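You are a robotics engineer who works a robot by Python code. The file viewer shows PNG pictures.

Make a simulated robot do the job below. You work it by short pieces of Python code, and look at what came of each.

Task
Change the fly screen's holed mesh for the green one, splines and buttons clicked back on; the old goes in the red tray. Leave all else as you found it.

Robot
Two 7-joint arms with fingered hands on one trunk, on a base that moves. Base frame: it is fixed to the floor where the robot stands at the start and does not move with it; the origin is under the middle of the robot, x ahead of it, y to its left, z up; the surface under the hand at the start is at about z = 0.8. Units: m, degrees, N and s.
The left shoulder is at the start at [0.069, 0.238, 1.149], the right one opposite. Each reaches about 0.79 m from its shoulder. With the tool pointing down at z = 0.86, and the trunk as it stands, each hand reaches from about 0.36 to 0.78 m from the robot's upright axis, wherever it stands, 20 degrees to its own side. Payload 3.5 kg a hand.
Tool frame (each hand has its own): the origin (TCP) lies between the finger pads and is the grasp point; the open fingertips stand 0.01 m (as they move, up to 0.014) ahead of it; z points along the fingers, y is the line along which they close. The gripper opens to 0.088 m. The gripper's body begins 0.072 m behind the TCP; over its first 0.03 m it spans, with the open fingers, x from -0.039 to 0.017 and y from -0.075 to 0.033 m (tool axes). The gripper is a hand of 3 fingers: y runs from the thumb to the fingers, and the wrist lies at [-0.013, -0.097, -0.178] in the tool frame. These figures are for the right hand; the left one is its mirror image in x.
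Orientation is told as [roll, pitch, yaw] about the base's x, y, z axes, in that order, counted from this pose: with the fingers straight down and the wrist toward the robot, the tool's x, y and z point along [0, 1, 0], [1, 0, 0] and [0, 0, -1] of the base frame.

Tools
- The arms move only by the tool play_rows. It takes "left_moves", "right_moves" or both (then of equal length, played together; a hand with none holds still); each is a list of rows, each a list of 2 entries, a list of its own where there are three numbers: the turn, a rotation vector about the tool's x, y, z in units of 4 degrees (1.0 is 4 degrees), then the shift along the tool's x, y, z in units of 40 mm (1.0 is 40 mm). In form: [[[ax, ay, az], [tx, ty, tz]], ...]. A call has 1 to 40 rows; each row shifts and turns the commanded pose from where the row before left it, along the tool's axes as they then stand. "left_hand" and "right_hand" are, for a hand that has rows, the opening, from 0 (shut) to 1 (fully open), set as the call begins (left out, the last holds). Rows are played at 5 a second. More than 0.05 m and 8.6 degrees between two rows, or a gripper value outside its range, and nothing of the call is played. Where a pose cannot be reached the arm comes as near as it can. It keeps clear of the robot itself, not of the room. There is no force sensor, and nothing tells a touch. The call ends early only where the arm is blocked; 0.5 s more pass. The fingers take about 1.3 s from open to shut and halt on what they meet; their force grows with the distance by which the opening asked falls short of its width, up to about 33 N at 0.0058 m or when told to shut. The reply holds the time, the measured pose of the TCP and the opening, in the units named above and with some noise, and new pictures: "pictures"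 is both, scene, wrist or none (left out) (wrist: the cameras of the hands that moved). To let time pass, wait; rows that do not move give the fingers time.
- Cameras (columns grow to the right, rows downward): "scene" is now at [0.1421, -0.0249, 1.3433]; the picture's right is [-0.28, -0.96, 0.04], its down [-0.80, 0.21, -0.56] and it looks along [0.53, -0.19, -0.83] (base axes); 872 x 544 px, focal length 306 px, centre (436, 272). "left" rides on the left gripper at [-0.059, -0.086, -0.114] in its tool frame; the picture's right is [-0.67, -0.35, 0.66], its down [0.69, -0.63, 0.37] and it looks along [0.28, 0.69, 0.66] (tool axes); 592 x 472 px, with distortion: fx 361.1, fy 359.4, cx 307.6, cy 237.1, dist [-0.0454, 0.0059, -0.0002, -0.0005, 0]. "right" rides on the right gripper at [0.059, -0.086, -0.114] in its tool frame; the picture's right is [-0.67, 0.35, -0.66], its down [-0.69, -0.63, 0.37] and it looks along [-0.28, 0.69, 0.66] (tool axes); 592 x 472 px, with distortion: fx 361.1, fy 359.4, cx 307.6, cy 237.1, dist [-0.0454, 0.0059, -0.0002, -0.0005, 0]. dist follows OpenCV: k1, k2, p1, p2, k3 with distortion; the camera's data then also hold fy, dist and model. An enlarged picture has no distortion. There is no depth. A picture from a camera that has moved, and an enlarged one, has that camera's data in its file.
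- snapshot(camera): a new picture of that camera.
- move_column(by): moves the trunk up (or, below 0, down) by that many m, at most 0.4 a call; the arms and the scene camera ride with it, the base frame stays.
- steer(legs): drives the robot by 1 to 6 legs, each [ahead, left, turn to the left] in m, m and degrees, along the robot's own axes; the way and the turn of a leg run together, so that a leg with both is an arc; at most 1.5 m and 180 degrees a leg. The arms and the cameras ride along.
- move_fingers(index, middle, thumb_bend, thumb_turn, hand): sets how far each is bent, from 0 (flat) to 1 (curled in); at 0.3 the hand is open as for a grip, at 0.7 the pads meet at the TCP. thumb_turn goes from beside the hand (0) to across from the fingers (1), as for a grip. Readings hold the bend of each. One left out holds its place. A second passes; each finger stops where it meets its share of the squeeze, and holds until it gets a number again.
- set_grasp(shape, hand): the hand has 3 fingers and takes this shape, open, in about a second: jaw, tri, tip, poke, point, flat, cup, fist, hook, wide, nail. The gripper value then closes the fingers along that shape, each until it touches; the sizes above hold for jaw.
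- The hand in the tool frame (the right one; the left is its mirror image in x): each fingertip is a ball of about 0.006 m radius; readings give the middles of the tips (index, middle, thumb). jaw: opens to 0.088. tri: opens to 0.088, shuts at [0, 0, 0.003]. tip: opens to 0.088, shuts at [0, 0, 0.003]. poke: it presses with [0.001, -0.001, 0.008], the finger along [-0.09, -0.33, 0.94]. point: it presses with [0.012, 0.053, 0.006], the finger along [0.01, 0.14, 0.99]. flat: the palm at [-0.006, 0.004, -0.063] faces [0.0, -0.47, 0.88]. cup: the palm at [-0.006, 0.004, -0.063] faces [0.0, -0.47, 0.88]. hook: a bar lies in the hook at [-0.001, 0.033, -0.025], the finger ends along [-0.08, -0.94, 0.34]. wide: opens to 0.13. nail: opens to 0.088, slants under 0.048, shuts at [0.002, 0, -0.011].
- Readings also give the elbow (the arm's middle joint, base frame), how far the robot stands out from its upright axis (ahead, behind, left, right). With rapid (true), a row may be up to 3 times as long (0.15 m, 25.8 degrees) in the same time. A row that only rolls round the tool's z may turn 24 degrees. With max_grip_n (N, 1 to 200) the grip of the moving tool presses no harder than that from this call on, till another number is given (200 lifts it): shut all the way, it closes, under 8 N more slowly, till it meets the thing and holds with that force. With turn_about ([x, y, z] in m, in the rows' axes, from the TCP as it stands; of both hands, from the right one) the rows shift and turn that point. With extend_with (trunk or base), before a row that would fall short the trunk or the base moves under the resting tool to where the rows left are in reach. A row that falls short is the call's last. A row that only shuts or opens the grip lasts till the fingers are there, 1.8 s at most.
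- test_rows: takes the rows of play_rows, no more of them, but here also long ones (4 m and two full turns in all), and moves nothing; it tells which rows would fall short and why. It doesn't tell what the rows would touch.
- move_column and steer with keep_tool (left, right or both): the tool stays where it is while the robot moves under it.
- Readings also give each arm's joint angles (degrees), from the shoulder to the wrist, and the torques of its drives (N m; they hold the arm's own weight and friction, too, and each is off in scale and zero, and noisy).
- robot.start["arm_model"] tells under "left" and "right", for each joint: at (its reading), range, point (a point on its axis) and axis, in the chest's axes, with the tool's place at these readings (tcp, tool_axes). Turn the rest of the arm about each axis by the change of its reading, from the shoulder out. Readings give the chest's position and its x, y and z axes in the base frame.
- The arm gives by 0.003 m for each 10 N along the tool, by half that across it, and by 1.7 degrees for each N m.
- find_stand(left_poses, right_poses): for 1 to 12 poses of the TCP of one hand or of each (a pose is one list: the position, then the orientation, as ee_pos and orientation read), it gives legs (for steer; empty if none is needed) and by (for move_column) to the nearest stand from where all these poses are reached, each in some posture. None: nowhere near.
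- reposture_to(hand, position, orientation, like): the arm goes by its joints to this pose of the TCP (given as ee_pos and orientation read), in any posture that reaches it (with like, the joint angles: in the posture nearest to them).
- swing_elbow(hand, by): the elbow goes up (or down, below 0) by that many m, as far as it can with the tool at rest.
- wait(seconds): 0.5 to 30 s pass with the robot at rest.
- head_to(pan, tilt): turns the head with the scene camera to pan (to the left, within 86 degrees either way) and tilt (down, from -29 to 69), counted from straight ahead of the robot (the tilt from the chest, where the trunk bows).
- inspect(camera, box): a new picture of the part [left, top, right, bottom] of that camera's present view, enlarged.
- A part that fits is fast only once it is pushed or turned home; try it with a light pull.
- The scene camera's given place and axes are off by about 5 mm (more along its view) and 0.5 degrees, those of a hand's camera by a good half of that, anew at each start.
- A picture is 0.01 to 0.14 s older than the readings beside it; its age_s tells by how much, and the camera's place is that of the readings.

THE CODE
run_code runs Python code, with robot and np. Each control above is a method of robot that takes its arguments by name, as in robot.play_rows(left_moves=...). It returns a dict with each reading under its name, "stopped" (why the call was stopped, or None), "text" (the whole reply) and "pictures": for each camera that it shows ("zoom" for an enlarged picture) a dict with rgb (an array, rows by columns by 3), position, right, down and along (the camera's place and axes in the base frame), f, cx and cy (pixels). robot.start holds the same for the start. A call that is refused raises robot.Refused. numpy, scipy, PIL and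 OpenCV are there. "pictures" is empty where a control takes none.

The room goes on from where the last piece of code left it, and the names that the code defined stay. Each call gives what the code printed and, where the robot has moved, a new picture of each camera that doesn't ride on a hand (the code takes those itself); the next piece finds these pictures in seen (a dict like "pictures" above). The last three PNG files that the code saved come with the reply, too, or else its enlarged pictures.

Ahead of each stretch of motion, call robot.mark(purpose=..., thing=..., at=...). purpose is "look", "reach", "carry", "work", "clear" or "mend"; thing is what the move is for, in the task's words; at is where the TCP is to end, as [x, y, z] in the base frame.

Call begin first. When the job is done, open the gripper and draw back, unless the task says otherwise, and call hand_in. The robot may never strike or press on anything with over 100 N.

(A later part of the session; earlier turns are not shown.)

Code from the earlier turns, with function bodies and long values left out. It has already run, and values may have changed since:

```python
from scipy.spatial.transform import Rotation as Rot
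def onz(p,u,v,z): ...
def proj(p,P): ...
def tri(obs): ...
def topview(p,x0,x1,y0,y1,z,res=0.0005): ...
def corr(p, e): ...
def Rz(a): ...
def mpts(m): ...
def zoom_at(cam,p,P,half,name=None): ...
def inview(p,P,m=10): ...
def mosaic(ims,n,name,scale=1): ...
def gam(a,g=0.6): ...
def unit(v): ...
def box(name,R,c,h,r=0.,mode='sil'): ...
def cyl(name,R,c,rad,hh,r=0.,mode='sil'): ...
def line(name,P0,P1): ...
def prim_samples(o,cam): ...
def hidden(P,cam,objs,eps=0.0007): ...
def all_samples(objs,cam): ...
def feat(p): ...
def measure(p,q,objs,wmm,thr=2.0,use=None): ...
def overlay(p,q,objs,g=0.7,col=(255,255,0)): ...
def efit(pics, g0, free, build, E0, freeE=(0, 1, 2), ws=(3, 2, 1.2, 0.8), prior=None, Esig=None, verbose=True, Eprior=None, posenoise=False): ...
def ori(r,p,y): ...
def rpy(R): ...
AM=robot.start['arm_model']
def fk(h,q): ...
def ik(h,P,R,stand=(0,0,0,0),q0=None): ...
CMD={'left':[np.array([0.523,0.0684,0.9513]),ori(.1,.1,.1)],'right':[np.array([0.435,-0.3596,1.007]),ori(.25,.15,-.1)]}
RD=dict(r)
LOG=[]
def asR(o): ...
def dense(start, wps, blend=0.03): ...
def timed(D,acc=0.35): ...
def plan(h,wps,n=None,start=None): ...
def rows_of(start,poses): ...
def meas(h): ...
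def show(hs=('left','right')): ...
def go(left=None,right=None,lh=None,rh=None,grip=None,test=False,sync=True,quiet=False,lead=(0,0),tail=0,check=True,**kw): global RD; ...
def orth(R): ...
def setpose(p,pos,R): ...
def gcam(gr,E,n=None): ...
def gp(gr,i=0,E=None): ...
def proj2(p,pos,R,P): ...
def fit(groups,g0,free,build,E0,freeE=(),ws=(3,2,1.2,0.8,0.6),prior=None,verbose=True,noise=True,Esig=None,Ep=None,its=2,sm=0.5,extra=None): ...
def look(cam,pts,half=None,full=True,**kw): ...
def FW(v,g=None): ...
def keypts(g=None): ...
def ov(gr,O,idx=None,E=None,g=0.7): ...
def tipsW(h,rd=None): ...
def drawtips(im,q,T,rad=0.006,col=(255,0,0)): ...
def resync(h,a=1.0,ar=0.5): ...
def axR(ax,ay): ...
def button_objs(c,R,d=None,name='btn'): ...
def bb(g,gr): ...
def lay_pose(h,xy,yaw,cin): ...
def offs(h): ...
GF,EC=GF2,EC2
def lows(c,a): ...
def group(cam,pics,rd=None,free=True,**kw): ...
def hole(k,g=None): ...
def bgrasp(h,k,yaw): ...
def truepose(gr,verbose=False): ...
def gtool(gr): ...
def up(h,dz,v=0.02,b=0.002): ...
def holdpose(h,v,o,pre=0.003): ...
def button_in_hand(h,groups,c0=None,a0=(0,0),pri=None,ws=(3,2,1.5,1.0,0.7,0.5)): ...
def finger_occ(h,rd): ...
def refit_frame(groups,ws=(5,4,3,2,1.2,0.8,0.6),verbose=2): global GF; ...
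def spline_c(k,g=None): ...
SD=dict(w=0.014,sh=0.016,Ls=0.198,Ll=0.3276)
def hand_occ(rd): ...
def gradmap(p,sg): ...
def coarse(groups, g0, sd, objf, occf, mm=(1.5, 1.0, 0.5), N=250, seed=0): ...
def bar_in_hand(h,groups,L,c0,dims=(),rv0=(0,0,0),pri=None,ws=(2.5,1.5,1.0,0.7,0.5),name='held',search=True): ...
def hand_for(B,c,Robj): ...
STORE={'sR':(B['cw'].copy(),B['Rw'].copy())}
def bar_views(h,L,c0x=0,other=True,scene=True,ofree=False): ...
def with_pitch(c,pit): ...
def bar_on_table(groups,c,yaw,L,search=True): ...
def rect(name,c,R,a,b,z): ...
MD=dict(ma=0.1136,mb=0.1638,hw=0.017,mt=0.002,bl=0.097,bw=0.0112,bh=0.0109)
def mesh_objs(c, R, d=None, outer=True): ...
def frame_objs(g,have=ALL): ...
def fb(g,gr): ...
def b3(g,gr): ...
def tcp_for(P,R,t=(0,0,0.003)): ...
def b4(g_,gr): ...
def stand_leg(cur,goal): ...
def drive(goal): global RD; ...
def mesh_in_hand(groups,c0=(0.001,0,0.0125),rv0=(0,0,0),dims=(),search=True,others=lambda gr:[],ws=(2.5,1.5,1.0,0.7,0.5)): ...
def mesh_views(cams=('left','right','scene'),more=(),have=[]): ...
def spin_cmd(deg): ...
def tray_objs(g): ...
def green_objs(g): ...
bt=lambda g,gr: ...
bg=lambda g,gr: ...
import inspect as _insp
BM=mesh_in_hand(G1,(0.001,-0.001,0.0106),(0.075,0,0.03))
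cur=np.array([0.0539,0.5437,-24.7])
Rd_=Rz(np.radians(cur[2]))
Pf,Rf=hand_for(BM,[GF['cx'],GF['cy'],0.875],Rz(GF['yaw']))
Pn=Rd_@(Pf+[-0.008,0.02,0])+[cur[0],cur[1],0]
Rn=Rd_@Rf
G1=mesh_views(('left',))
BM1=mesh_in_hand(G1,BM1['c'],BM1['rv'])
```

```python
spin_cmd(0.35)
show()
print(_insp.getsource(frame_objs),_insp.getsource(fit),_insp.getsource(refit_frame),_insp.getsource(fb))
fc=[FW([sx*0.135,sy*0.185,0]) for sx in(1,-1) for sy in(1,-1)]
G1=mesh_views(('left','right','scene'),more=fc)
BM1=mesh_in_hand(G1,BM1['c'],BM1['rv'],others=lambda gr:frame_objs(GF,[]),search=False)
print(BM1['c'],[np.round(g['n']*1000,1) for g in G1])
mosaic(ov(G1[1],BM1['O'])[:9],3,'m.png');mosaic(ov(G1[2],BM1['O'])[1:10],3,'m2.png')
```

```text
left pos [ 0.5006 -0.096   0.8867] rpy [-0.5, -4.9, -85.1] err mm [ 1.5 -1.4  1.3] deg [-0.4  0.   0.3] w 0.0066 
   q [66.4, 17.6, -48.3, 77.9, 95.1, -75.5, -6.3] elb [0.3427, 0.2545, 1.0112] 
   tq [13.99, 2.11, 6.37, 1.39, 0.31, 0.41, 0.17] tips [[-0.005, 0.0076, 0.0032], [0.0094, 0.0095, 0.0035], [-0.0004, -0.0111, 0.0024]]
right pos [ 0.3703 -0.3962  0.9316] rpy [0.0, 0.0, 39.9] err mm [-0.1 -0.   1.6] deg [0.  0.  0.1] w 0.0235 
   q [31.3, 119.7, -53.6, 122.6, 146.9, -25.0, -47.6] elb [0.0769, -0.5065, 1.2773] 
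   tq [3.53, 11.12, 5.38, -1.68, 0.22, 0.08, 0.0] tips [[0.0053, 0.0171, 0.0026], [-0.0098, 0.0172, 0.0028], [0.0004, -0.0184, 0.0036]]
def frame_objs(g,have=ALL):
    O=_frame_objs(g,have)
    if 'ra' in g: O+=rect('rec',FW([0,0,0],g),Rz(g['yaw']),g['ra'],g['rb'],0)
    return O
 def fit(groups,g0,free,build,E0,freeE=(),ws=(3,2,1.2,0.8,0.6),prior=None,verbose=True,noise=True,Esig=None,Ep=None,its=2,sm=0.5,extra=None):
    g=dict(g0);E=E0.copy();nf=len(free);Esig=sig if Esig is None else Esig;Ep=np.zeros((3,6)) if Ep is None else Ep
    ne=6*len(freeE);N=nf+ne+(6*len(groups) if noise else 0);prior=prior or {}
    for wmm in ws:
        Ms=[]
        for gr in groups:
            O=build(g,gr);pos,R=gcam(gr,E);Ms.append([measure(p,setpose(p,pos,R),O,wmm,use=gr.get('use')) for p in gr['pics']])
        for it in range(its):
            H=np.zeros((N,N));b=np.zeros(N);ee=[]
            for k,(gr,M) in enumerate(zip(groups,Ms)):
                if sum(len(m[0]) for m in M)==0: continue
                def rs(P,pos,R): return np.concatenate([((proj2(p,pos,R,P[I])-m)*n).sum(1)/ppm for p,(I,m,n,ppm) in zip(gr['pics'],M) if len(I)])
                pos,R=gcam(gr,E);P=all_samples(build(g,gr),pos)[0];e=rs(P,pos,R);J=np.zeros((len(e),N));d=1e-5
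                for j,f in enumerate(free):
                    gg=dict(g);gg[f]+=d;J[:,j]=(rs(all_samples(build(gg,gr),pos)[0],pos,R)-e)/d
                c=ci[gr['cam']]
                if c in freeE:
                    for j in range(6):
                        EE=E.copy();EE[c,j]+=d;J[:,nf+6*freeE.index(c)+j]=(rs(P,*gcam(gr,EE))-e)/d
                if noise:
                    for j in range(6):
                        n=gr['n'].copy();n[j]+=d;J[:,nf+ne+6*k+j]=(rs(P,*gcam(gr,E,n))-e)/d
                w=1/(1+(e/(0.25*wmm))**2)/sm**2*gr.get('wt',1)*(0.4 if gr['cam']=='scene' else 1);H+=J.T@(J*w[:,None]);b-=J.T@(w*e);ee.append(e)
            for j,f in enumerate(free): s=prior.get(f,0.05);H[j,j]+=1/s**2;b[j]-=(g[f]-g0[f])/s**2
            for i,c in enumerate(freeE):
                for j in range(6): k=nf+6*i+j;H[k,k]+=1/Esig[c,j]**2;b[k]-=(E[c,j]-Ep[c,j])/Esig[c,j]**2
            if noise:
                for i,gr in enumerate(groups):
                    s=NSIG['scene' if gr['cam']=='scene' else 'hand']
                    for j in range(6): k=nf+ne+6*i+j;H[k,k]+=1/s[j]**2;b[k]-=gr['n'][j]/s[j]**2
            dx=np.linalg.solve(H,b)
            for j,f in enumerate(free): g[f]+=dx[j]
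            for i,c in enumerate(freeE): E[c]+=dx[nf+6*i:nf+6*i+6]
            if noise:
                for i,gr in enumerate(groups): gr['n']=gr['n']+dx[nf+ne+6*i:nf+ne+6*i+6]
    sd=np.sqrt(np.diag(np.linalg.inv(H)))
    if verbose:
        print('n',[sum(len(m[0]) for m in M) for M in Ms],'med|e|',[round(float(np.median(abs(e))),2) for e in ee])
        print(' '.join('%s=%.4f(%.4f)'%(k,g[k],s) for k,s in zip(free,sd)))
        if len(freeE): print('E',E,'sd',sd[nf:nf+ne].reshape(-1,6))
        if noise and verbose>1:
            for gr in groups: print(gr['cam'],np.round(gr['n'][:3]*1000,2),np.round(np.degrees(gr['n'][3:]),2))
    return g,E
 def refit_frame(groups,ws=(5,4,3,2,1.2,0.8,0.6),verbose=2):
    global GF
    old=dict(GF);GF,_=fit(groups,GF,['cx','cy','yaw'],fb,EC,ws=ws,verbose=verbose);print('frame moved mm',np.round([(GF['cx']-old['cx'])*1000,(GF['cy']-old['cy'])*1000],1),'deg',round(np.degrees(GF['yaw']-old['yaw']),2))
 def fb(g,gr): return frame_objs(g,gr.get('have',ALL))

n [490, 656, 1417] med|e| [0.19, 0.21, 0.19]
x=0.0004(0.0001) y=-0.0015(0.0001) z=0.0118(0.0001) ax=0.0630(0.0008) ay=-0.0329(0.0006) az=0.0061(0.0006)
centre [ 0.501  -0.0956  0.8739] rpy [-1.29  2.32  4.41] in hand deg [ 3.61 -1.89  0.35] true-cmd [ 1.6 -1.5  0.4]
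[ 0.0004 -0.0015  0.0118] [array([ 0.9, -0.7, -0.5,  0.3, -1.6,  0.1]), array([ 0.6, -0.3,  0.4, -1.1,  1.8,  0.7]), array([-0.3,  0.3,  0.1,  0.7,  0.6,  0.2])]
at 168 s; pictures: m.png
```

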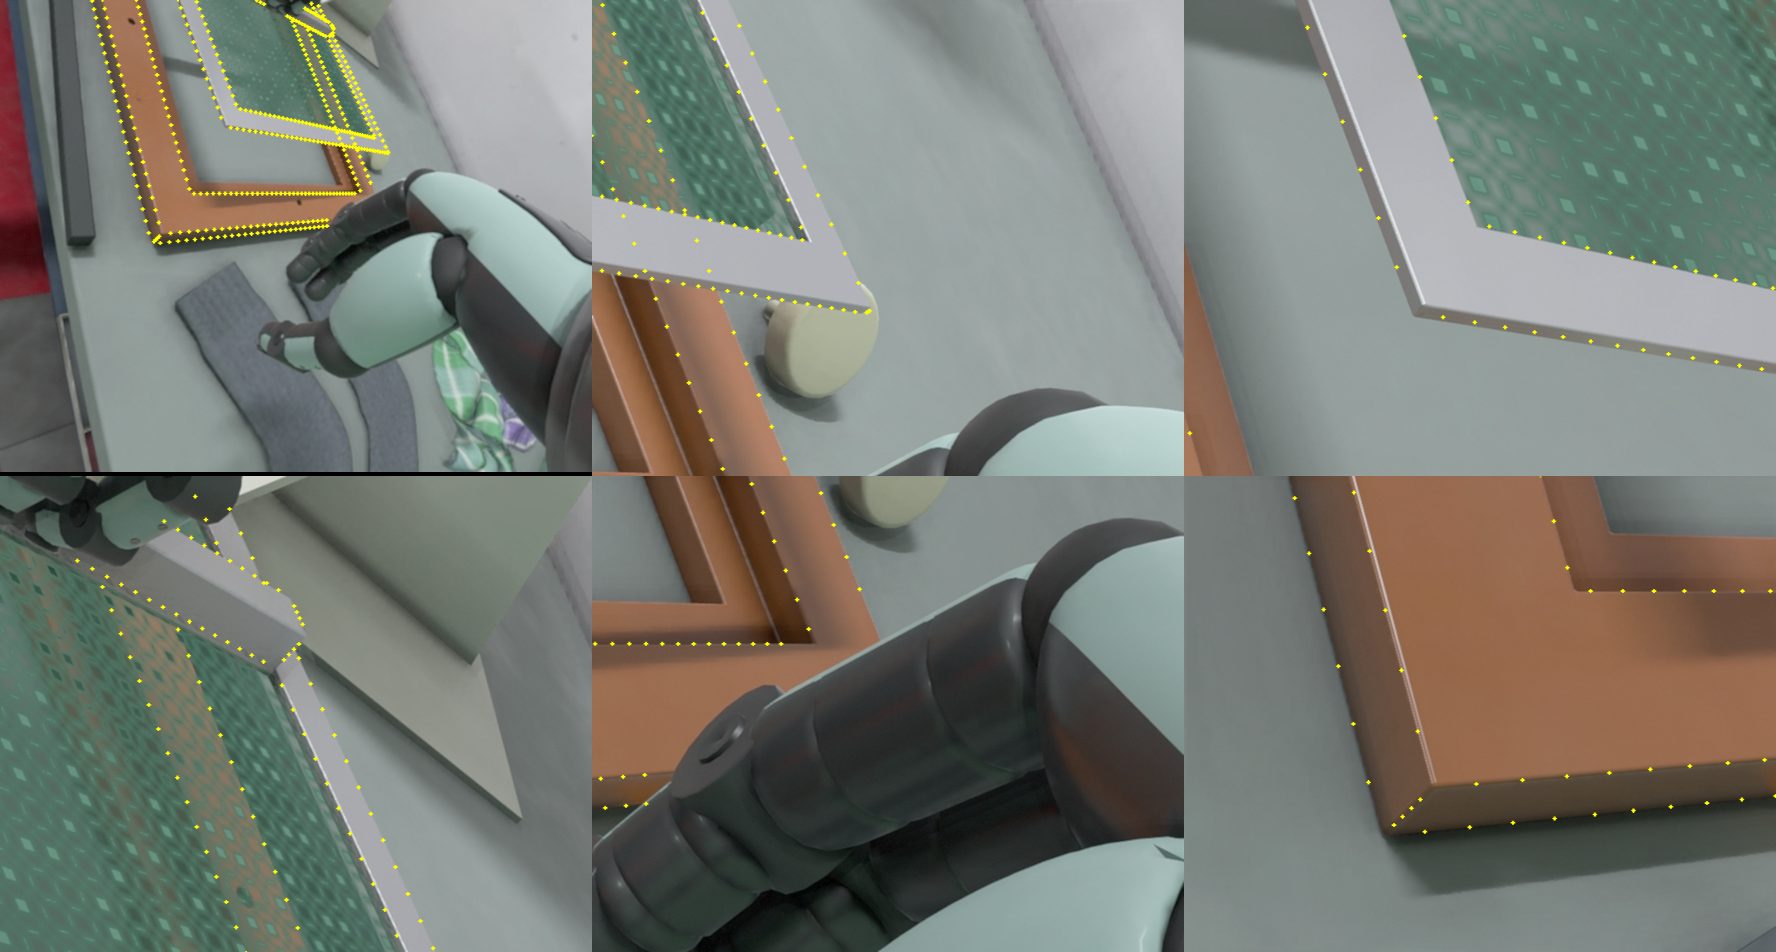

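```python
def relmove(h,cw,Rw,c_des,R_des):
    dR=R_des@Rw.T;p,R=CMD[h];pt=p  # commanded pose moved by the same rigid motion
    return np.array(c_des)+dR@(p-cw),dR@R
Ph,Rh=relmove('left',BM1['cw'],BM1['Rw'],FW([0,0,0.0016+0.005]),Rz(GF['yaw']))
print(Ph,rpy(Rh))
go(left=[(Ph+[0,0,0.012],Rh,0.08,0.01),(Ph,Rh,0.04)])
def mlocal(BM):
    Rf=Rz(GF['yaw']);c=Rf.T@(BM['cw']-FW([0,0,0]));print('mesh in frame: mm',np.round(c*1000,1),'deg',np.round(Rot.from_matrix(Rf.T@BM['Rw']).as_euler('xyz',degrees=True),2))
    for sx in(1,-1):
        for sy in(1,-1):
            q=Rf.T@(BM['cw']+BM['Rw']@[sx*MD['ma'],sy*MD['mb'],-MD['mt']]-FW([0,0,0]));print('  corner',sx,sy,'gap x,y mm',np.round([(GF['ra']-sx*q[0])*1000,(GF['rb']-sy*q[1])*1000],1),'z',round(q[2]*1000,1))
G1=mesh_views(('left','right','scene'),more=fc)
BM2=mesh_in_hand(G1,BM1['c'],BM1['rv'],others=lambda gr:frame_objs(GF,[]),search=True)
mlocal(BM2)
mosaic(ov(G1[0],BM2['O'])[:3]+ov(G1[1],BM2['O'])[:6],3,'m.png')
```

```text
[ 0.5056 -0.116   0.8367] [  1.8833  -3.2283 -87.3812]
t 169.2 rows 5
left pos [ 0.5081 -0.1175  0.837 ] rpy [1.9, -3.3, -87.0] err mm [ 2.5 -1.5  0.3] deg [-0.1 -0.   0.4] w 0.0085 
   q [65.5, 11.2, -50.2, 67.8, 90.2, -70.7, -15.3] elb [0.3335, 0.2193, 0.9996] 
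   tq [14.3, 1.62, 5.84, 2.14, 0.2, 0.43, 0.21] tips [[-0.0046, 0.0095, 0.0025], [0.0088, 0.0088, 0.0031], [-0.0004, -0.0111, 0.0024]]
n [414, 845, 1317] med|e| [0.19, 0.18, 0.21]
x=0.0009(0.0001) y=-0.0017(0.0001) z=0.0117(0.0001) ax=0.0448(0.0009) ay=-0.0195(0.0006) az=0.0112(0.0006)
centre [ 0.509  -0.1167  0.8252] rpy [-0.94 -0.75  2.51] in hand deg [ 2.57 -1.12  0.64] true-cmd [ 2.2 -1.9  0.2]
mesh in frame: mm [ 1.1 -0.   6.5] deg [-0.94 -0.75 -0.14]
  corner 1 1 gap x,y mm [-0.6  1.2] z 3.8
  corner 1 -1 gap x,y mm [0.2 0.5] z 9.1
  corner -1 1 gap x,y mm [2.4 0.6] z 0.8
  corner -1 -1 gap x,y mm [1.5 1. ] z 6.1
at 169 s; pictures: scene, m.png
```

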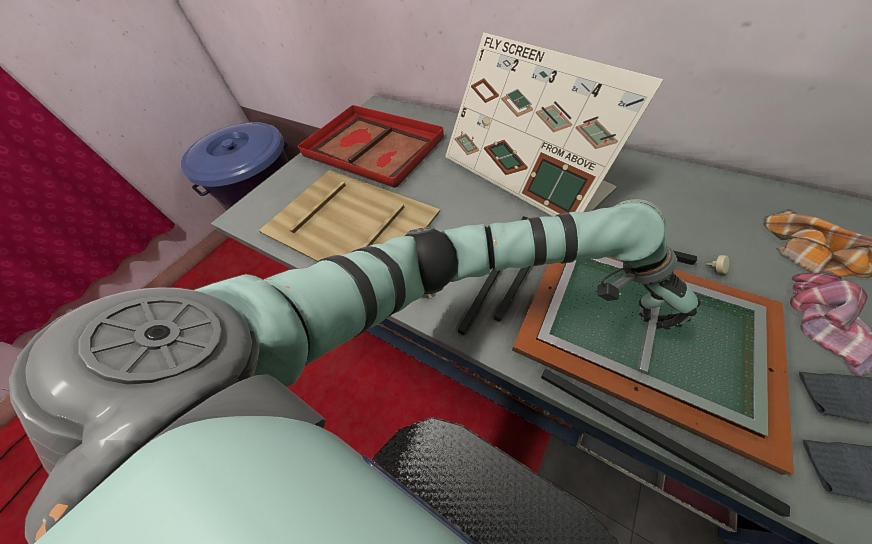

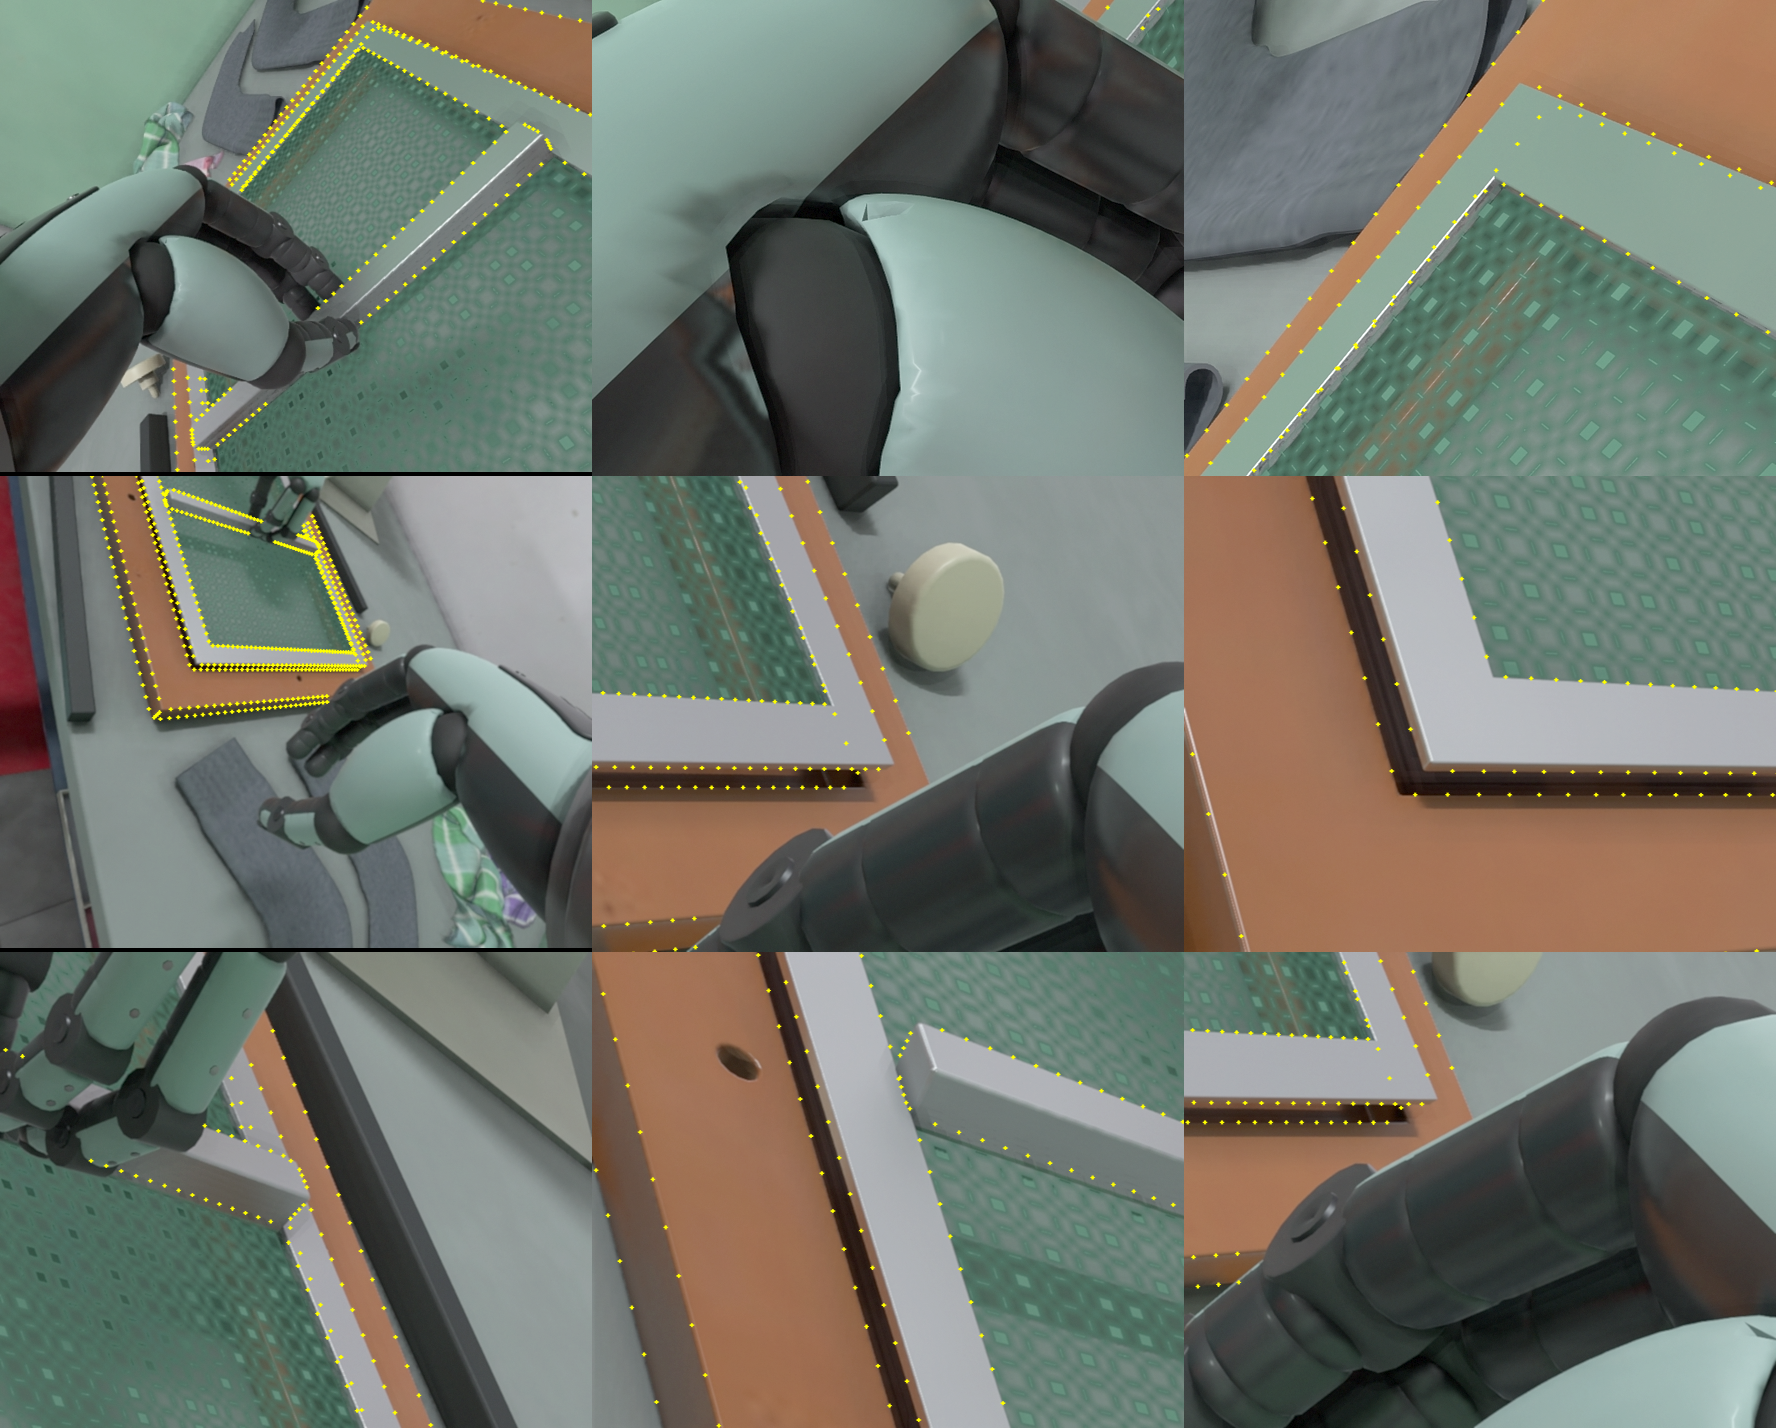

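```python
Rf_=Rz(GF['yaw'])
def RL(r,p,y): return Rf_@Rot.from_euler('xyz',[r,p,y],degrees=True).as_matrix()
W1=relmove('left',BM2['cw'],BM2['Rw'],FW([-0.0002,0.0001,0.0045]),RL(-0.9,-0.75,0))
W2=relmove('left',BM2['cw'],BM2['Rw'],FW([-0.0003,0.0002,-0.001]),RL(-0.8,-0.7,0))
W3=relmove('left',BM2['cw'],BM2['Rw'],FW([-0.0001,0.0001,-0.0066]),RL(0,0,0))
go(left=[(W1[0],W1[1],0.015,0.0005),(W2[0],W2[1],0.02,0.0005),(W3[0],W3[1],0.02)])
G1=mesh_views(('left','right','scene'),more=fc)
BM3=mesh_in_hand(G1,BM2['c'],BM2['rv'],others=lambda gr:frame_objs(GF,[]),search=True)
mlocal(BM3)
mosaic([gam(p['rgb']) if False else o for p,o in zip(G1[1]['pics'],ov(G1[1],BM3['O']))][:6]+ov(G1[0],BM3['O'])[:3],3,'m.png')
```

```text
t 170.5 rows 4
left pos [ 0.5051 -0.1181  0.8326] rpy [1.3, -2.8, -87.0] err mm [ 0.5 -2.   9. ] deg [-0.5 -0.2  0.2] w 0.008 
   q [65.5, 10.4, -50.5, 66.0, 90.4, -70.7, -15.9] elb [0.3317, 0.2157, 0.9971] 
   tq [7.41, 1.49, 0.32, -2.45, -0.91, -0.75, 0.01] tips [[-0.0039, 0.0087, 0.0029], [0.0088, 0.0088, 0.0031], [0.0005, -0.0103, 0.0018]]
n [347, 843, 1376] med|e| [0.23, 0.23, 0.24]
x=0.0005(0.0001) y=-0.0013(0.0001) z=0.0101(0.0002) ax=0.0487(0.0010) ay=-0.0235(0.0007) az=0.0228(0.0007)
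centre [ 0.5063 -0.1173  0.8214] rpy [-0.04  0.02  1.79] in hand deg [ 2.79 -1.35  1.31] true-cmd [ 1.  -2.1  7.9]
mesh in frame: mm [-1.7 -0.5  2.8] deg [-0.04  0.02 -0.87]
  corner 1 1 gap x,y mm [0.1 3. ] z 1.0
  corner 1 -1 gap x,y mm [ 5.1 -1.4] z 1.2
  corner -1 1 gap x,y mm [ 1.7 -0.4] z 1.1
  corner -1 -1 gap x,y mm [-3.3  2. ] z 1.3
at 170 s; pictures: scene, m.png
```

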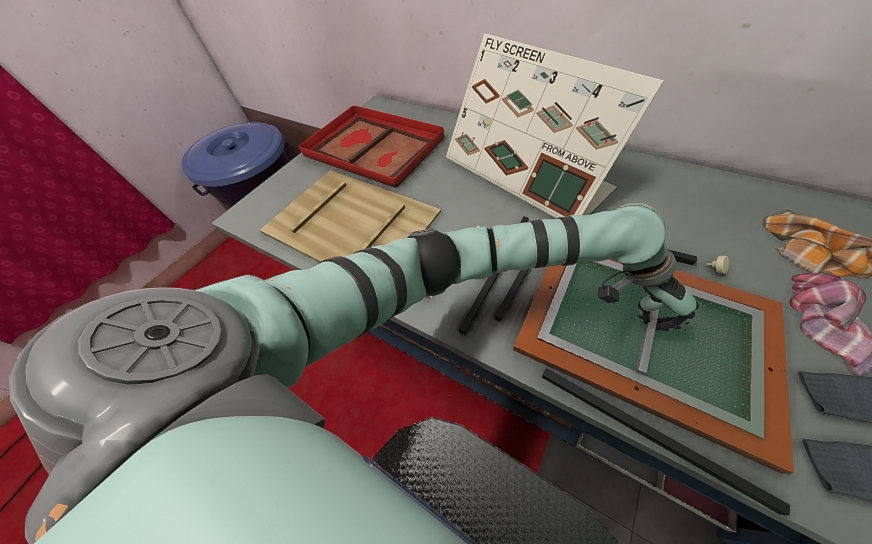

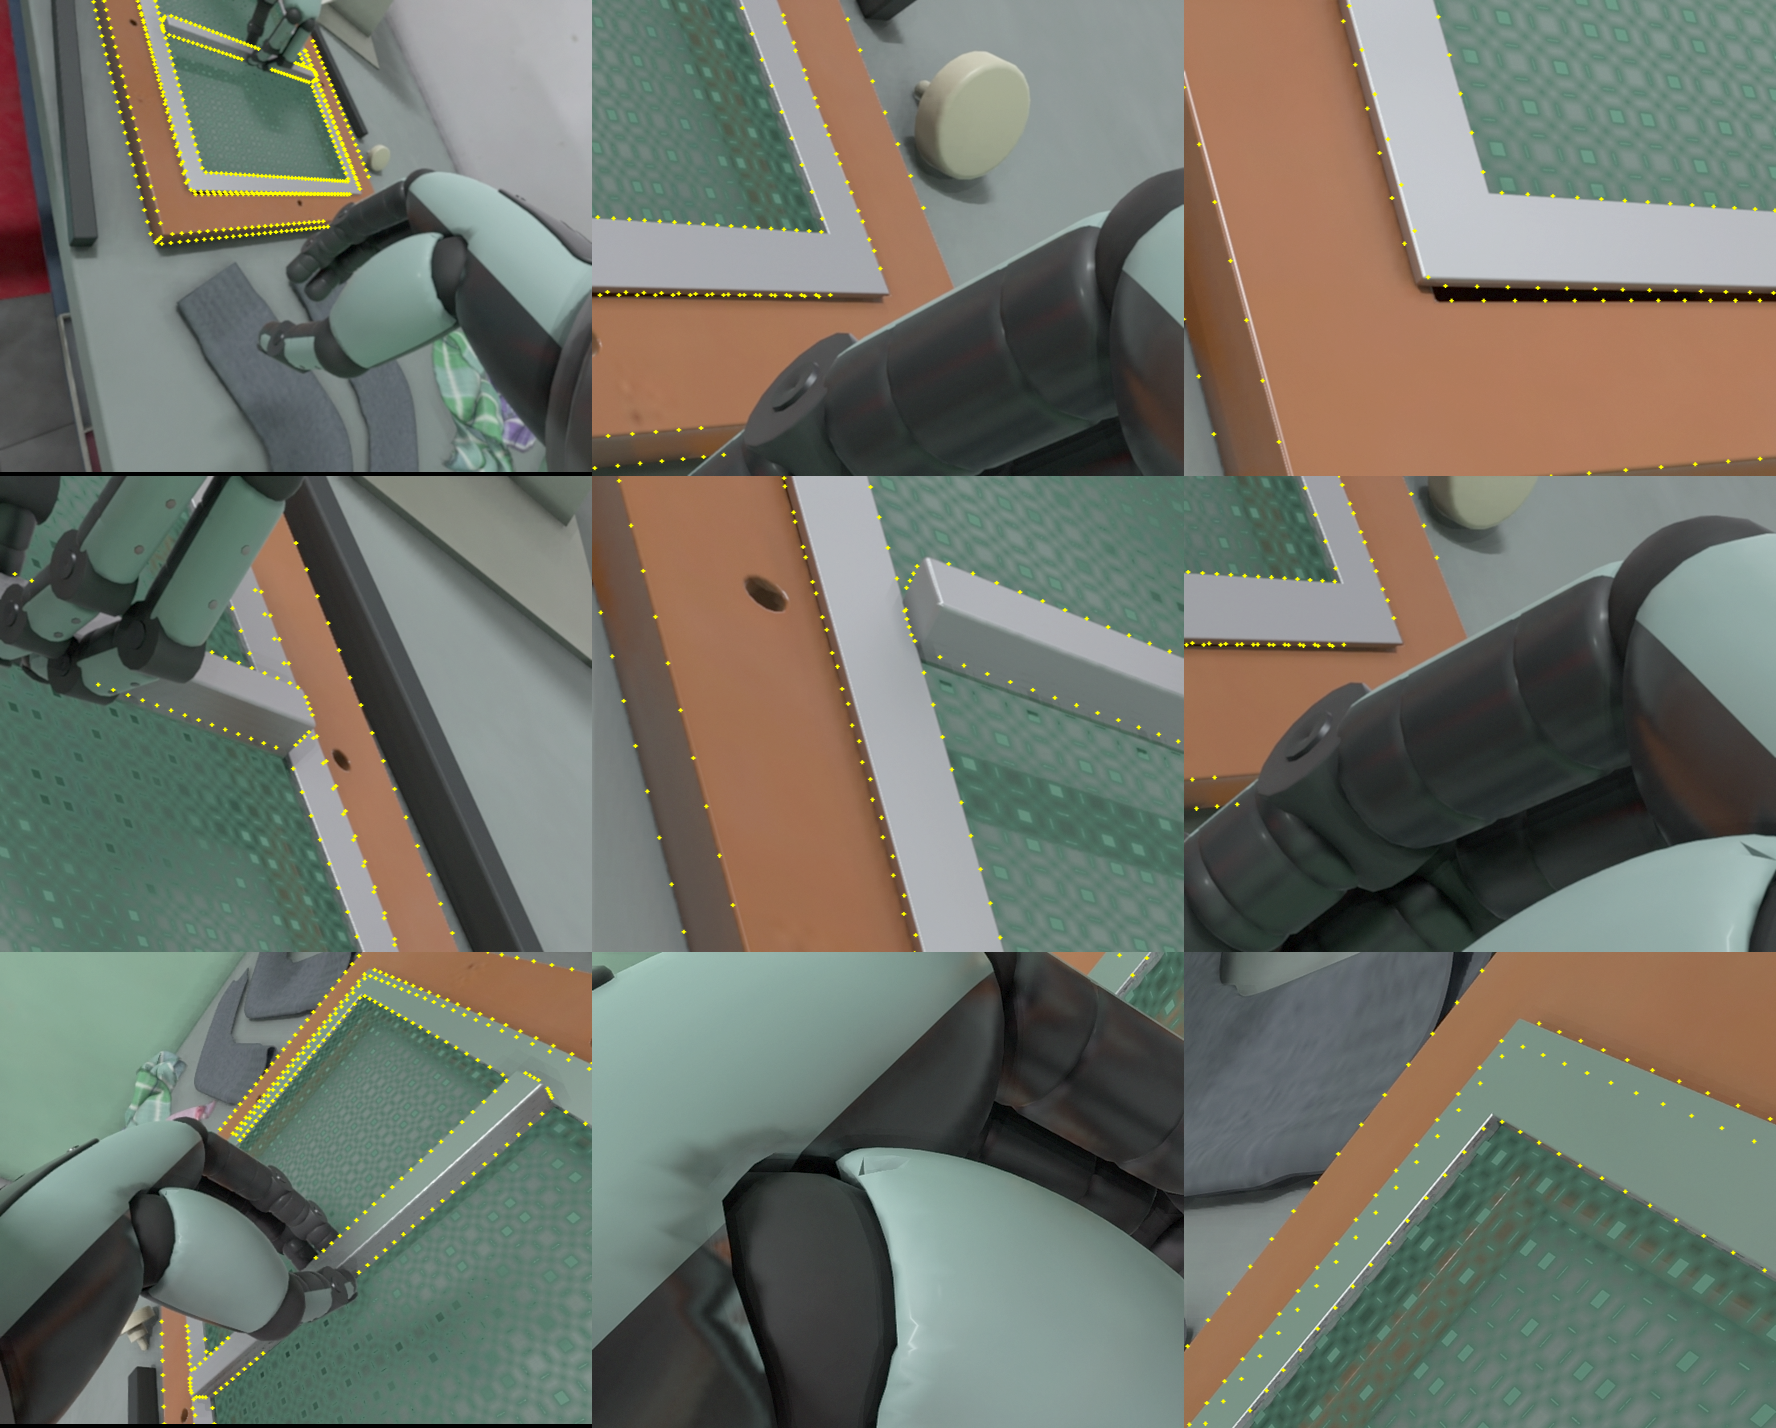

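```python
OFFP=BM2['tool'][0]-Ph;OFFR=BM2['tool'][1]@Rh.T
def mpose(B,loc,rpy_):
    P,R=hand_for(B,FW(loc),RL(*rpy_));return P-OFFP,OFFR.T@R
robot.mark(purpose='mend',thing='green mesh',at=[0.509,-0.115,0.838])
Bq=dict(BM3);Bq['c']=BM3['c']+[0,0,0.0005]
A1=mpose(Bq,[-0.0017,-0.0005,0.005],(0,0,-0.6))
A2=mpose(Bq,[-0.0028,-0.0024,0.0125],(-1.2,1.8,0))
A3=mpose(Bq,[-0.0028,-0.0024,0.0094],(-2,3,0))
A4=mpose(Bq,[0.0018,0.0018,0.0088],(-2,3,0))
for A in(A1,A2,A3,A4):print(A[0],rpy(A[1]))
go(left=[(A1[0],A1[1],0.03,0.001),(A2[0],A2[1],0.025,0.0005),(A3[0],A3[1],0.01,0.0003),(A4[0],A4[1],0.012)])
MD['mt']=0.0016
G1=mesh_views(('left','right','scene'),more=fc)
BM4=mesh_in_hand(G1,BM3['c'],BM3['rv'],others=lambda gr:frame_objs(GF,[]),search=True)
mlocal(BM4)
mosaic(ov(G1[1],BM4['O'])[:6]+ov(G1[2],BM4['O'])[1:7],3,'m.png')
```

```text
[ 0.5034 -0.1163  0.8341] [  1.3527  -2.5162 -87.1334]
[ 0.5027 -0.118   0.8416] [ -0.4742  -3.6743 -86.4073]
[ 0.5029 -0.1178  0.8386] [ -1.697   -4.4428 -86.2816]
[ 0.5073 -0.1134  0.838 ] [ -1.697   -4.4428 -86.2816]
t 173.2 rows 11
left pos [ 0.5093 -0.115   0.8393] rpy [-1.7, -4.6, -86.3] err mm [ 2.  -1.6  1.3] deg [-0.2 -0.  -0. ] w 0.0071 
   q [65.6, 10.9, -48.6, 65.2, 94.3, -71.9, -16.6] elb [0.3334, 0.221, 0.9961] 
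   tq [14.25, 2.11, 5.13, 1.71, 0.23, 0.39, 0.22] tips [[-0.0051, 0.0089, 0.0029], [0.0088, 0.0088, 0.0031], [0.0002, -0.0114, 0.0027]]
n [421, 856, 1383] med|e| [0.14, 0.16, 0.2]
x=0.0005(0.0001) y=-0.0008(0.0001) z=0.0118(0.0001) ax=0.0303(0.0008) ay=-0.0301(0.0006) az=0.0149(0.0006)
centre [ 0.5091 -0.1156  0.8265] rpy [-2.94  3.35  2.66] in hand deg [ 1.74 -1.73  0.85] true-cmd [ 1.6 -2.1  0.4]
mesh in frame: mm [1.2 1.1 7.9] deg [-2.94  3.35  0.01]
  corner 1 1 gap x,y mm [ 0.4 -0. ] z -8.7
  corner 1 -1 gap x,y mm [-0.6  2. ] z 8.1
  corner -1 1 gap x,y mm [1.7 0. ] z 4.6
  corner -1 -1 gap x,y mm [2.7 2. ] z 21.3
at 173 s; pictures: scene
```

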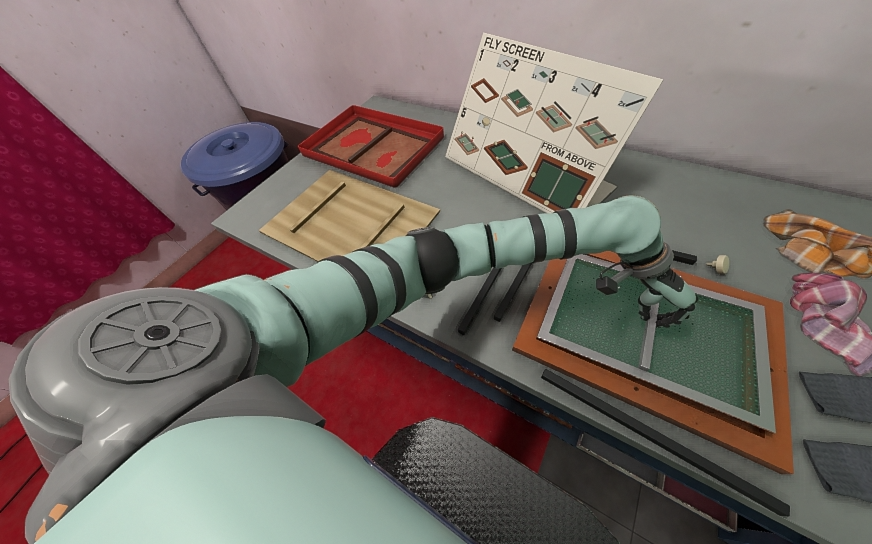

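```python
robot.mark(purpose='carry',thing='green mesh',at=[0.508,-0.116,0.823])
W1=relmove('left',BM4['cw'],BM4['Rw'],FW([0.0009,0.0009,0.0005]),RL(-1.5,1.7,0.03))
W2=relmove('left',BM4['cw'],BM4['Rw'],FW([0.0007,0.0007,-0.0068]),RL(0,0,0))
go(left=[(W1[0],W1[1],0.018,0.0005),(W2[0],W2[1],0.015)])
G1=mesh_views(('left','right','scene'),more=fc)
BM5=mesh_in_hand(G1,BM4['c'],BM4['rv'],others=lambda gr:frame_objs(GF,[]),search=True)
mlocal(BM5)
mosaic(ov(G1[1],BM5['O'])[:6]+ov(G1[2],BM5['O'])[1:7],3,'m5.png')
```

```text
t 175.3 rows 8
left pos [ 0.5076 -0.1171  0.8247] rpy [1.6, -1.8, -86.5] err mm [ 1.4 -2.6  1.5] deg [-0.2  0.1  0. ] w 0.007 
   q [65.3, 10.3, -51.1, 65.8, 89.1, -70.4, -15.4] elb [0.3305, 0.2157, 0.9983] 
   tq [14.47, 1.39, 5.46, 1.53, 0.16, 0.2, 0.17] tips [[-0.0051, 0.0089, 0.0029], [0.0088, 0.0088, 0.0031], [0.0002, -0.0114, 0.0027]]
n [425, 784, 1327] med|e| [0.15, 0.16, 0.17]
x=0.0008(0.0001) y=-0.0009(0.0001) z=0.0117(0.0001) ax=0.0318(0.0008) ay=-0.0266(0.0007) az=0.0133(0.0006)
centre [ 0.5087 -0.1158  0.8116] rpy [ 0.   -0.1   2.82] in hand deg [ 1.82 -1.53  0.76] true-cmd [ 1.4 -2.   0.1]
mesh in frame: mm [ 0.8  0.9 -7.1] deg [ 0.   -0.1   0.16]
  corner 1 1 gap x,y mm [ 0.6 -0.5] z -8.4
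  corner 1 -1 gap x,y mm [-0.4  2. ] z -8.5
  corner -1 1 gap x,y mm [1.2 0.2] z -8.8
  corner -1 -1 gap x,y mm [2.1 1.4] z -8.9
at 175 s; pictures: scene
```

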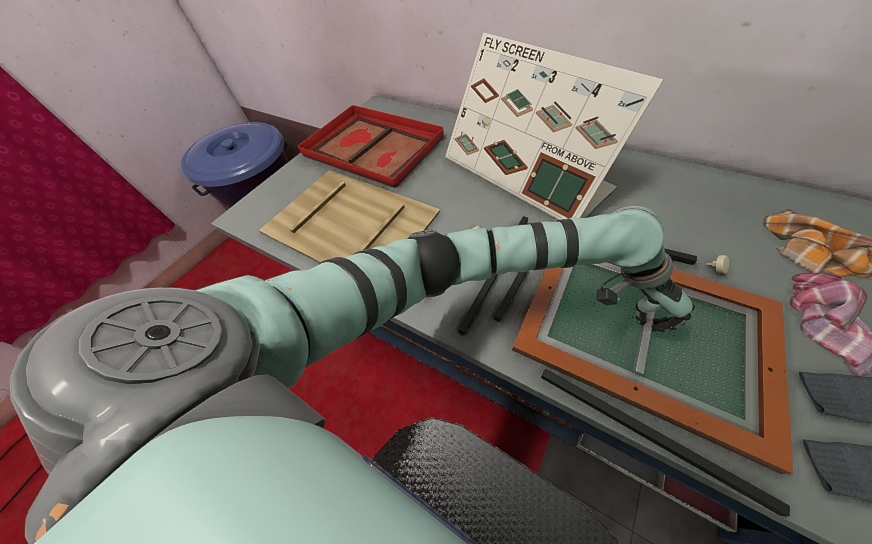

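```python
HAVE=['bar']
def ends(c,yaw,L,n=2): 
    d=np.array([-np.sin(np.radians(yaw)),np.cos(np.radians(yaw)),0]);return [np.array(c)+s*d*L/2 for s in np.linspace(-1,1,n)]
cN=STORE['sN'][0];cF=STORE['sF'][0]
Gs=look('scene',ends(cN,-2.6,0.32,3)+ends(cF,-88.3,0.32,3)+fc,half=55,have=[])
Gr=look('right',ends(cN,-2.6,0.32,3)+fc,half=70,have=[])
refit_frame([Gs,Gr],ws=(2,1.2,0.8,0.6))
cN,yN,ON=bar_on_table([Gs,Gr],cN,-2.6,SD['Ll']);print(cN,yN)
cF,yF,OF=bar_on_table([Gs],cF,-88.3,SD['Ll']);print(cF,yF)
mosaic(ov(Gs,ON+OF)[1:7]+ov(Gr,ON)[:3],3,'m6.png')
for pit in (0,3,5,7):
    for off in(-0.02,0.024):
        R_=ori(0,pit,yN);P_=cN+ori(0,0,yN)[:,0]*off+[0,0,0.008+0.001]
        q,e,el=ik('right',P_,R_,(0,0,0,0),np.array(LOG[53]['right_joint angles']));print(pit,off,np.round(q),round(e,2),el)
print(AM['right']['range'],LOG[53]['right_joint angles'],LOG[52]['right_joint angles'])
```

```text
n [586, 361] med|e| [0.17, 0.24]
cx=0.5083(0.0005) cy=-0.1165(0.0006) yaw=0.0462(0.0012)
scene [-0.09  0.25  0.05] [ 0.05  0.01 -0.01]
right [ 0.18 -0.48  0.56] [0.01 0.02 0.02]
frame moved mm [0.4 0.2] deg -0.01
n [757, 431] med|e| [0.16, 0.17]
x=0.3326(0.0001) y=-0.1539(0.0001) yaw=-0.0450(0.0007)
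[ 0.3326 -0.1539  0.8073] -2.578176481699917
n [722] med|e| [0.18]
x=0.5003(0.0004) y=0.1699(0.0002) yaw=-1.5505(0.0011)
[0.5003 0.1699 0.8073] -88.83673899485194
0 -0.02 [  20.   49.  -48.  144.   44. -116.  109.] 0.0 [ 0.1399 -0.4479  0.9392]
0 0.024 [  24.   39.  -52.  140.   46. -127.  114.] 0.0 [ 0.1603 -0.4019  0.909 ]
3 -0.02 [  31.   56.  -57.  143.   52. -114.  119.] 0.01 [ 0.183  -0.4628  0.9797]
3 0.024 [  31.   43.  -56.  140.   55. -127.  122.] 0.0 [ 0.192  -0.4132  0.9336]
5 -0.02 [  29.   54.  -53.  143.   55. -116.  116.] 0.0 [ 0.1769 -0.4589  0.9705]
5 0.024 [  32.   43.  -56.  139.   58. -128.  123.] 0.0 [ 0.1995 -0.4144  0.9394]
7 -0.02 [  27.   52.  -49.  142.   58. -118.  114.] 0.0 [ 0.1717 -0.4543  0.9617]
7 0.024 [  29.   41.  -51.  139.   61. -130.  120.] 0.0 [ 0.1871 -0.4058  0.925 ]
[[-66.0, 170.0], [-23.0, 147.0], [-147.0, 147.0], [2.0, 144.0], [-164.0, 164.0], [-164.0, 164.0], [-172.0, 172.0]] [25.3, 60.1, -48.1, 142.2, 51.5, -95.9, 104.0] [26.8, 61.8, -46.9, 142.4, 55.8, -94.3, 102.4]
at 175 s; pictures: none, as the robot has not moved
```

```python
for off in(-0.020,0.023):
  for pit in (0,3,5,7):
    R_=ori(0,pit,yN);P_=cN+ori(0,0,yN)[:,0]*off+[0,0,0.008+0.001]
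    print(off,pit,end=' ');go(right=[(P_+[0,-0.03,0.06],R_,0.15,0.03),(P_+[0,0,0.012],R_,0.08,0.005),(P_,R_,0.03)],test=True)
```

```text
-0.02 0 TEST 14 right hand would fall short: row 6, 7, 8, 9 (row 6: joint 2, 4, 5 at its end (1 is at the shoulder); short by 0.009 m and 2.0 degrees; another posture of the arm reaches the last pose; with extend_with the robot looks for a place from which the rows are in reach)
right fingertips at the last pose, as now bent (base frame): [[0.35, -0.169, 0.814], [0.349, -0.183, 0.814], [0.314, -0.173, 0.814]]
-0.02 3 TEST 14 right hand would fall short: row 6, 7, 8, 9 (row 6: joint 4 at its end (1 is at the shoulder); short by 0.016 m and 3.0 degrees; another posture of the arm reaches the last pose; with extend_with the robot looks for a place from which the rows are in reach)
right fingertips at the last pose, as now bent (base frame): [[0.349, -0.169, 0.813], [0.349, -0.183, 0.813], [0.314, -0.173, 0.815]]
-0.02 5 TEST 14 right hand would fall short: row 6, 7, 8, 9 (row 6: joint 4 at its end (1 is at the shoulder); short by 0.015 m and 3.0 degrees; another posture of the arm reaches the last pose; with extend_with the robot looks for a place from which the rows are in reach)
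right fingertips at the last pose, as now bent (base frame): [[0.349, -0.169, 0.813], [0.348, -0.183, 0.813], [0.314, -0.173, 0.816]]
-0.02 7 TEST 14 right hand would fall short: row 6, 7, 8, 9 (row 6: joint 4 at its end (1 is at the shoulder); short by 0.011 m and 2.0 degrees; another posture of the arm reaches the last pose; with extend_with the robot looks for a place from which the rows are in reach)
right fingertips at the last pose, as now bent (base frame): [[0.349, -0.169, 0.812], [0.348, -0.183, 0.812], [0.314, -0.172, 0.816]]
0.023 0 TEST 15 right hand would fall short: row 6, 7, 8, 9, 10 (row 6: joint 2, 4, 5 at its end (1 is at the shoulder); short by 0.011 m and 2.0 degrees; another posture of the arm reaches the last pose; with extend_with the robot looks for a place from which the rows are in reach)
right fingertips at the last pose, as now bent (base frame): [[0.351, -0.126, 0.814], [0.351, -0.14, 0.814], [0.316, -0.13, 0.814]]
0.023 3 TEST 15 right hand would fall short: row 6, 7, 8, 9, 10 (row 6: joint 4 at its end (1 is at the shoulder); short by 0.018 m and 3.0 degrees; another posture of the arm reaches the last pose; with extend_with the robot looks for a place from which the rows are in reach)
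right fingertips at the last pose, as now bent (base frame): [[0.351, -0.126, 0.813], [0.35, -0.14, 0.813], [0.316, -0.13, 0.815]]
0.023 5 TEST 15 right hand would fall short: row 6, 7, 8, 9, 10 (row 6: joint 4 at its end (1 is at the shoulder); short by 0.016 m and 3.0 degrees; another posture of the arm reaches the last pose; with extend_with the robot looks for a place from which the rows are in reach)
right fingertips at the last pose, as now bent (base frame): [[0.351, -0.126, 0.813], [0.351, -0.14, 0.813], [0.316, -0.13, 0.816]]
0.023 7 TEST 15 right hand would fall short: row 6, 7, 8, 9, 10 (row 6: joint 4 at its end (1 is at the shoulder); short by 0.014 m and 2.0 degrees; another posture of the arm reaches the last pose; with extend_with the robot looks for a place from which the rows are in reach)
right fingertips at the last pose, as now bent (base frame): [[0.351, -0.126, 0.812], [0.35, -0.14, 0.812], [0.316, -0.13, 0.817]]
at 175 s; pictures: scene
```

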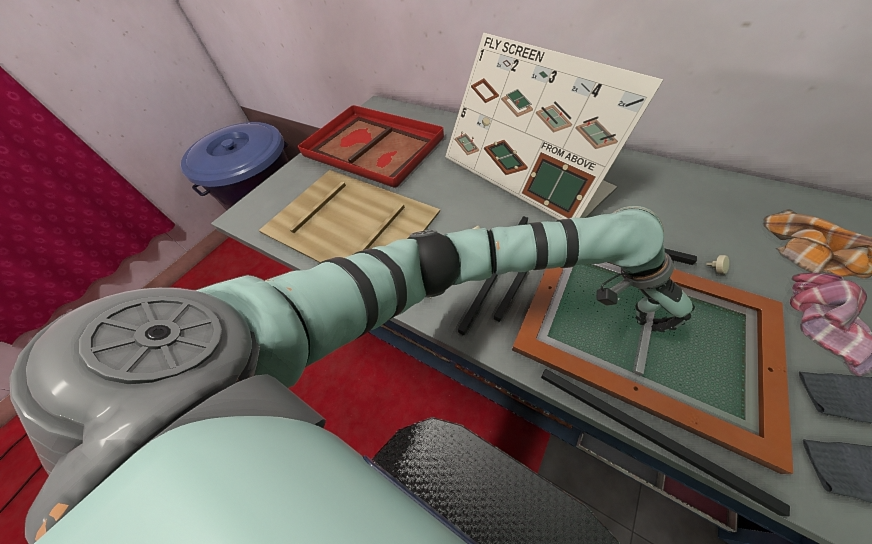

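```python
for off in(-0.020,0.023):
  for pit in (3,5,7,9):
    R_=ori(0,pit,yN);P_=cN+ori(0,0,yN)[:,0]*off+[0,0,0.008+0.001]
    print(off,pit,end=' ');go(right=[(P_+[0.04,-0.05,0.045],ori(0,pit+2,yN+8),0.15,0.03),(P_+[0.001,0,0.016],R_,0.08,0.004),(P_,R_,0.03)],test=True)
```

```text
-0.02 3 TEST 14 every row is in reach
right fingertips at the last pose, as now bent (base frame): [[0.349, -0.169, 0.813], [0.349, -0.183, 0.813], [0.314, -0.172, 0.815]]
-0.02 5 TEST 14 every row is in reach
right fingertips at the last pose, as now bent (base frame): [[0.349, -0.169, 0.813], [0.348, -0.183, 0.813], [0.314, -0.172, 0.816]]
-0.02 7 TEST 14 every row is in reach
right fingertips at the last pose, as now bent (base frame): [[0.349, -0.169, 0.812], [0.349, -0.183, 0.812], [0.314, -0.173, 0.816]]
-0.02 9 TEST 15 every row is in reach
right fingertips at the last pose, as now bent (base frame): [[0.349, -0.169, 0.812], [0.348, -0.183, 0.812], [0.314, -0.172, 0.817]]
0.023 3 TEST 16 every row is in reach
right fingertips at the last pose, as now bent (base frame): [[0.351, -0.126, 0.813], [0.351, -0.14, 0.813], [0.316, -0.129, 0.815]]
0.023 5 TEST 16 every row is in reach
right fingertips at the last pose, as now bent (base frame): [[0.351, -0.126, 0.813], [0.35, -0.14, 0.813], [0.316, -0.129, 0.816]]
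0.023 7 TEST 16 every row is in reach
right fingertips at the last pose, as now bent (base frame): [[0.351, -0.126, 0.812], [0.35, -0.14, 0.812], [0.316, -0.13, 0.816]]
0.023 9 TEST 16 every row is in reach
right fingertips at the last pose, as now bent (base frame): [[0.351, -0.126, 0.812], [0.35, -0.14, 0.812], [0.316, -0.13, 0.817]]
at 175 s; pictures: scene
```

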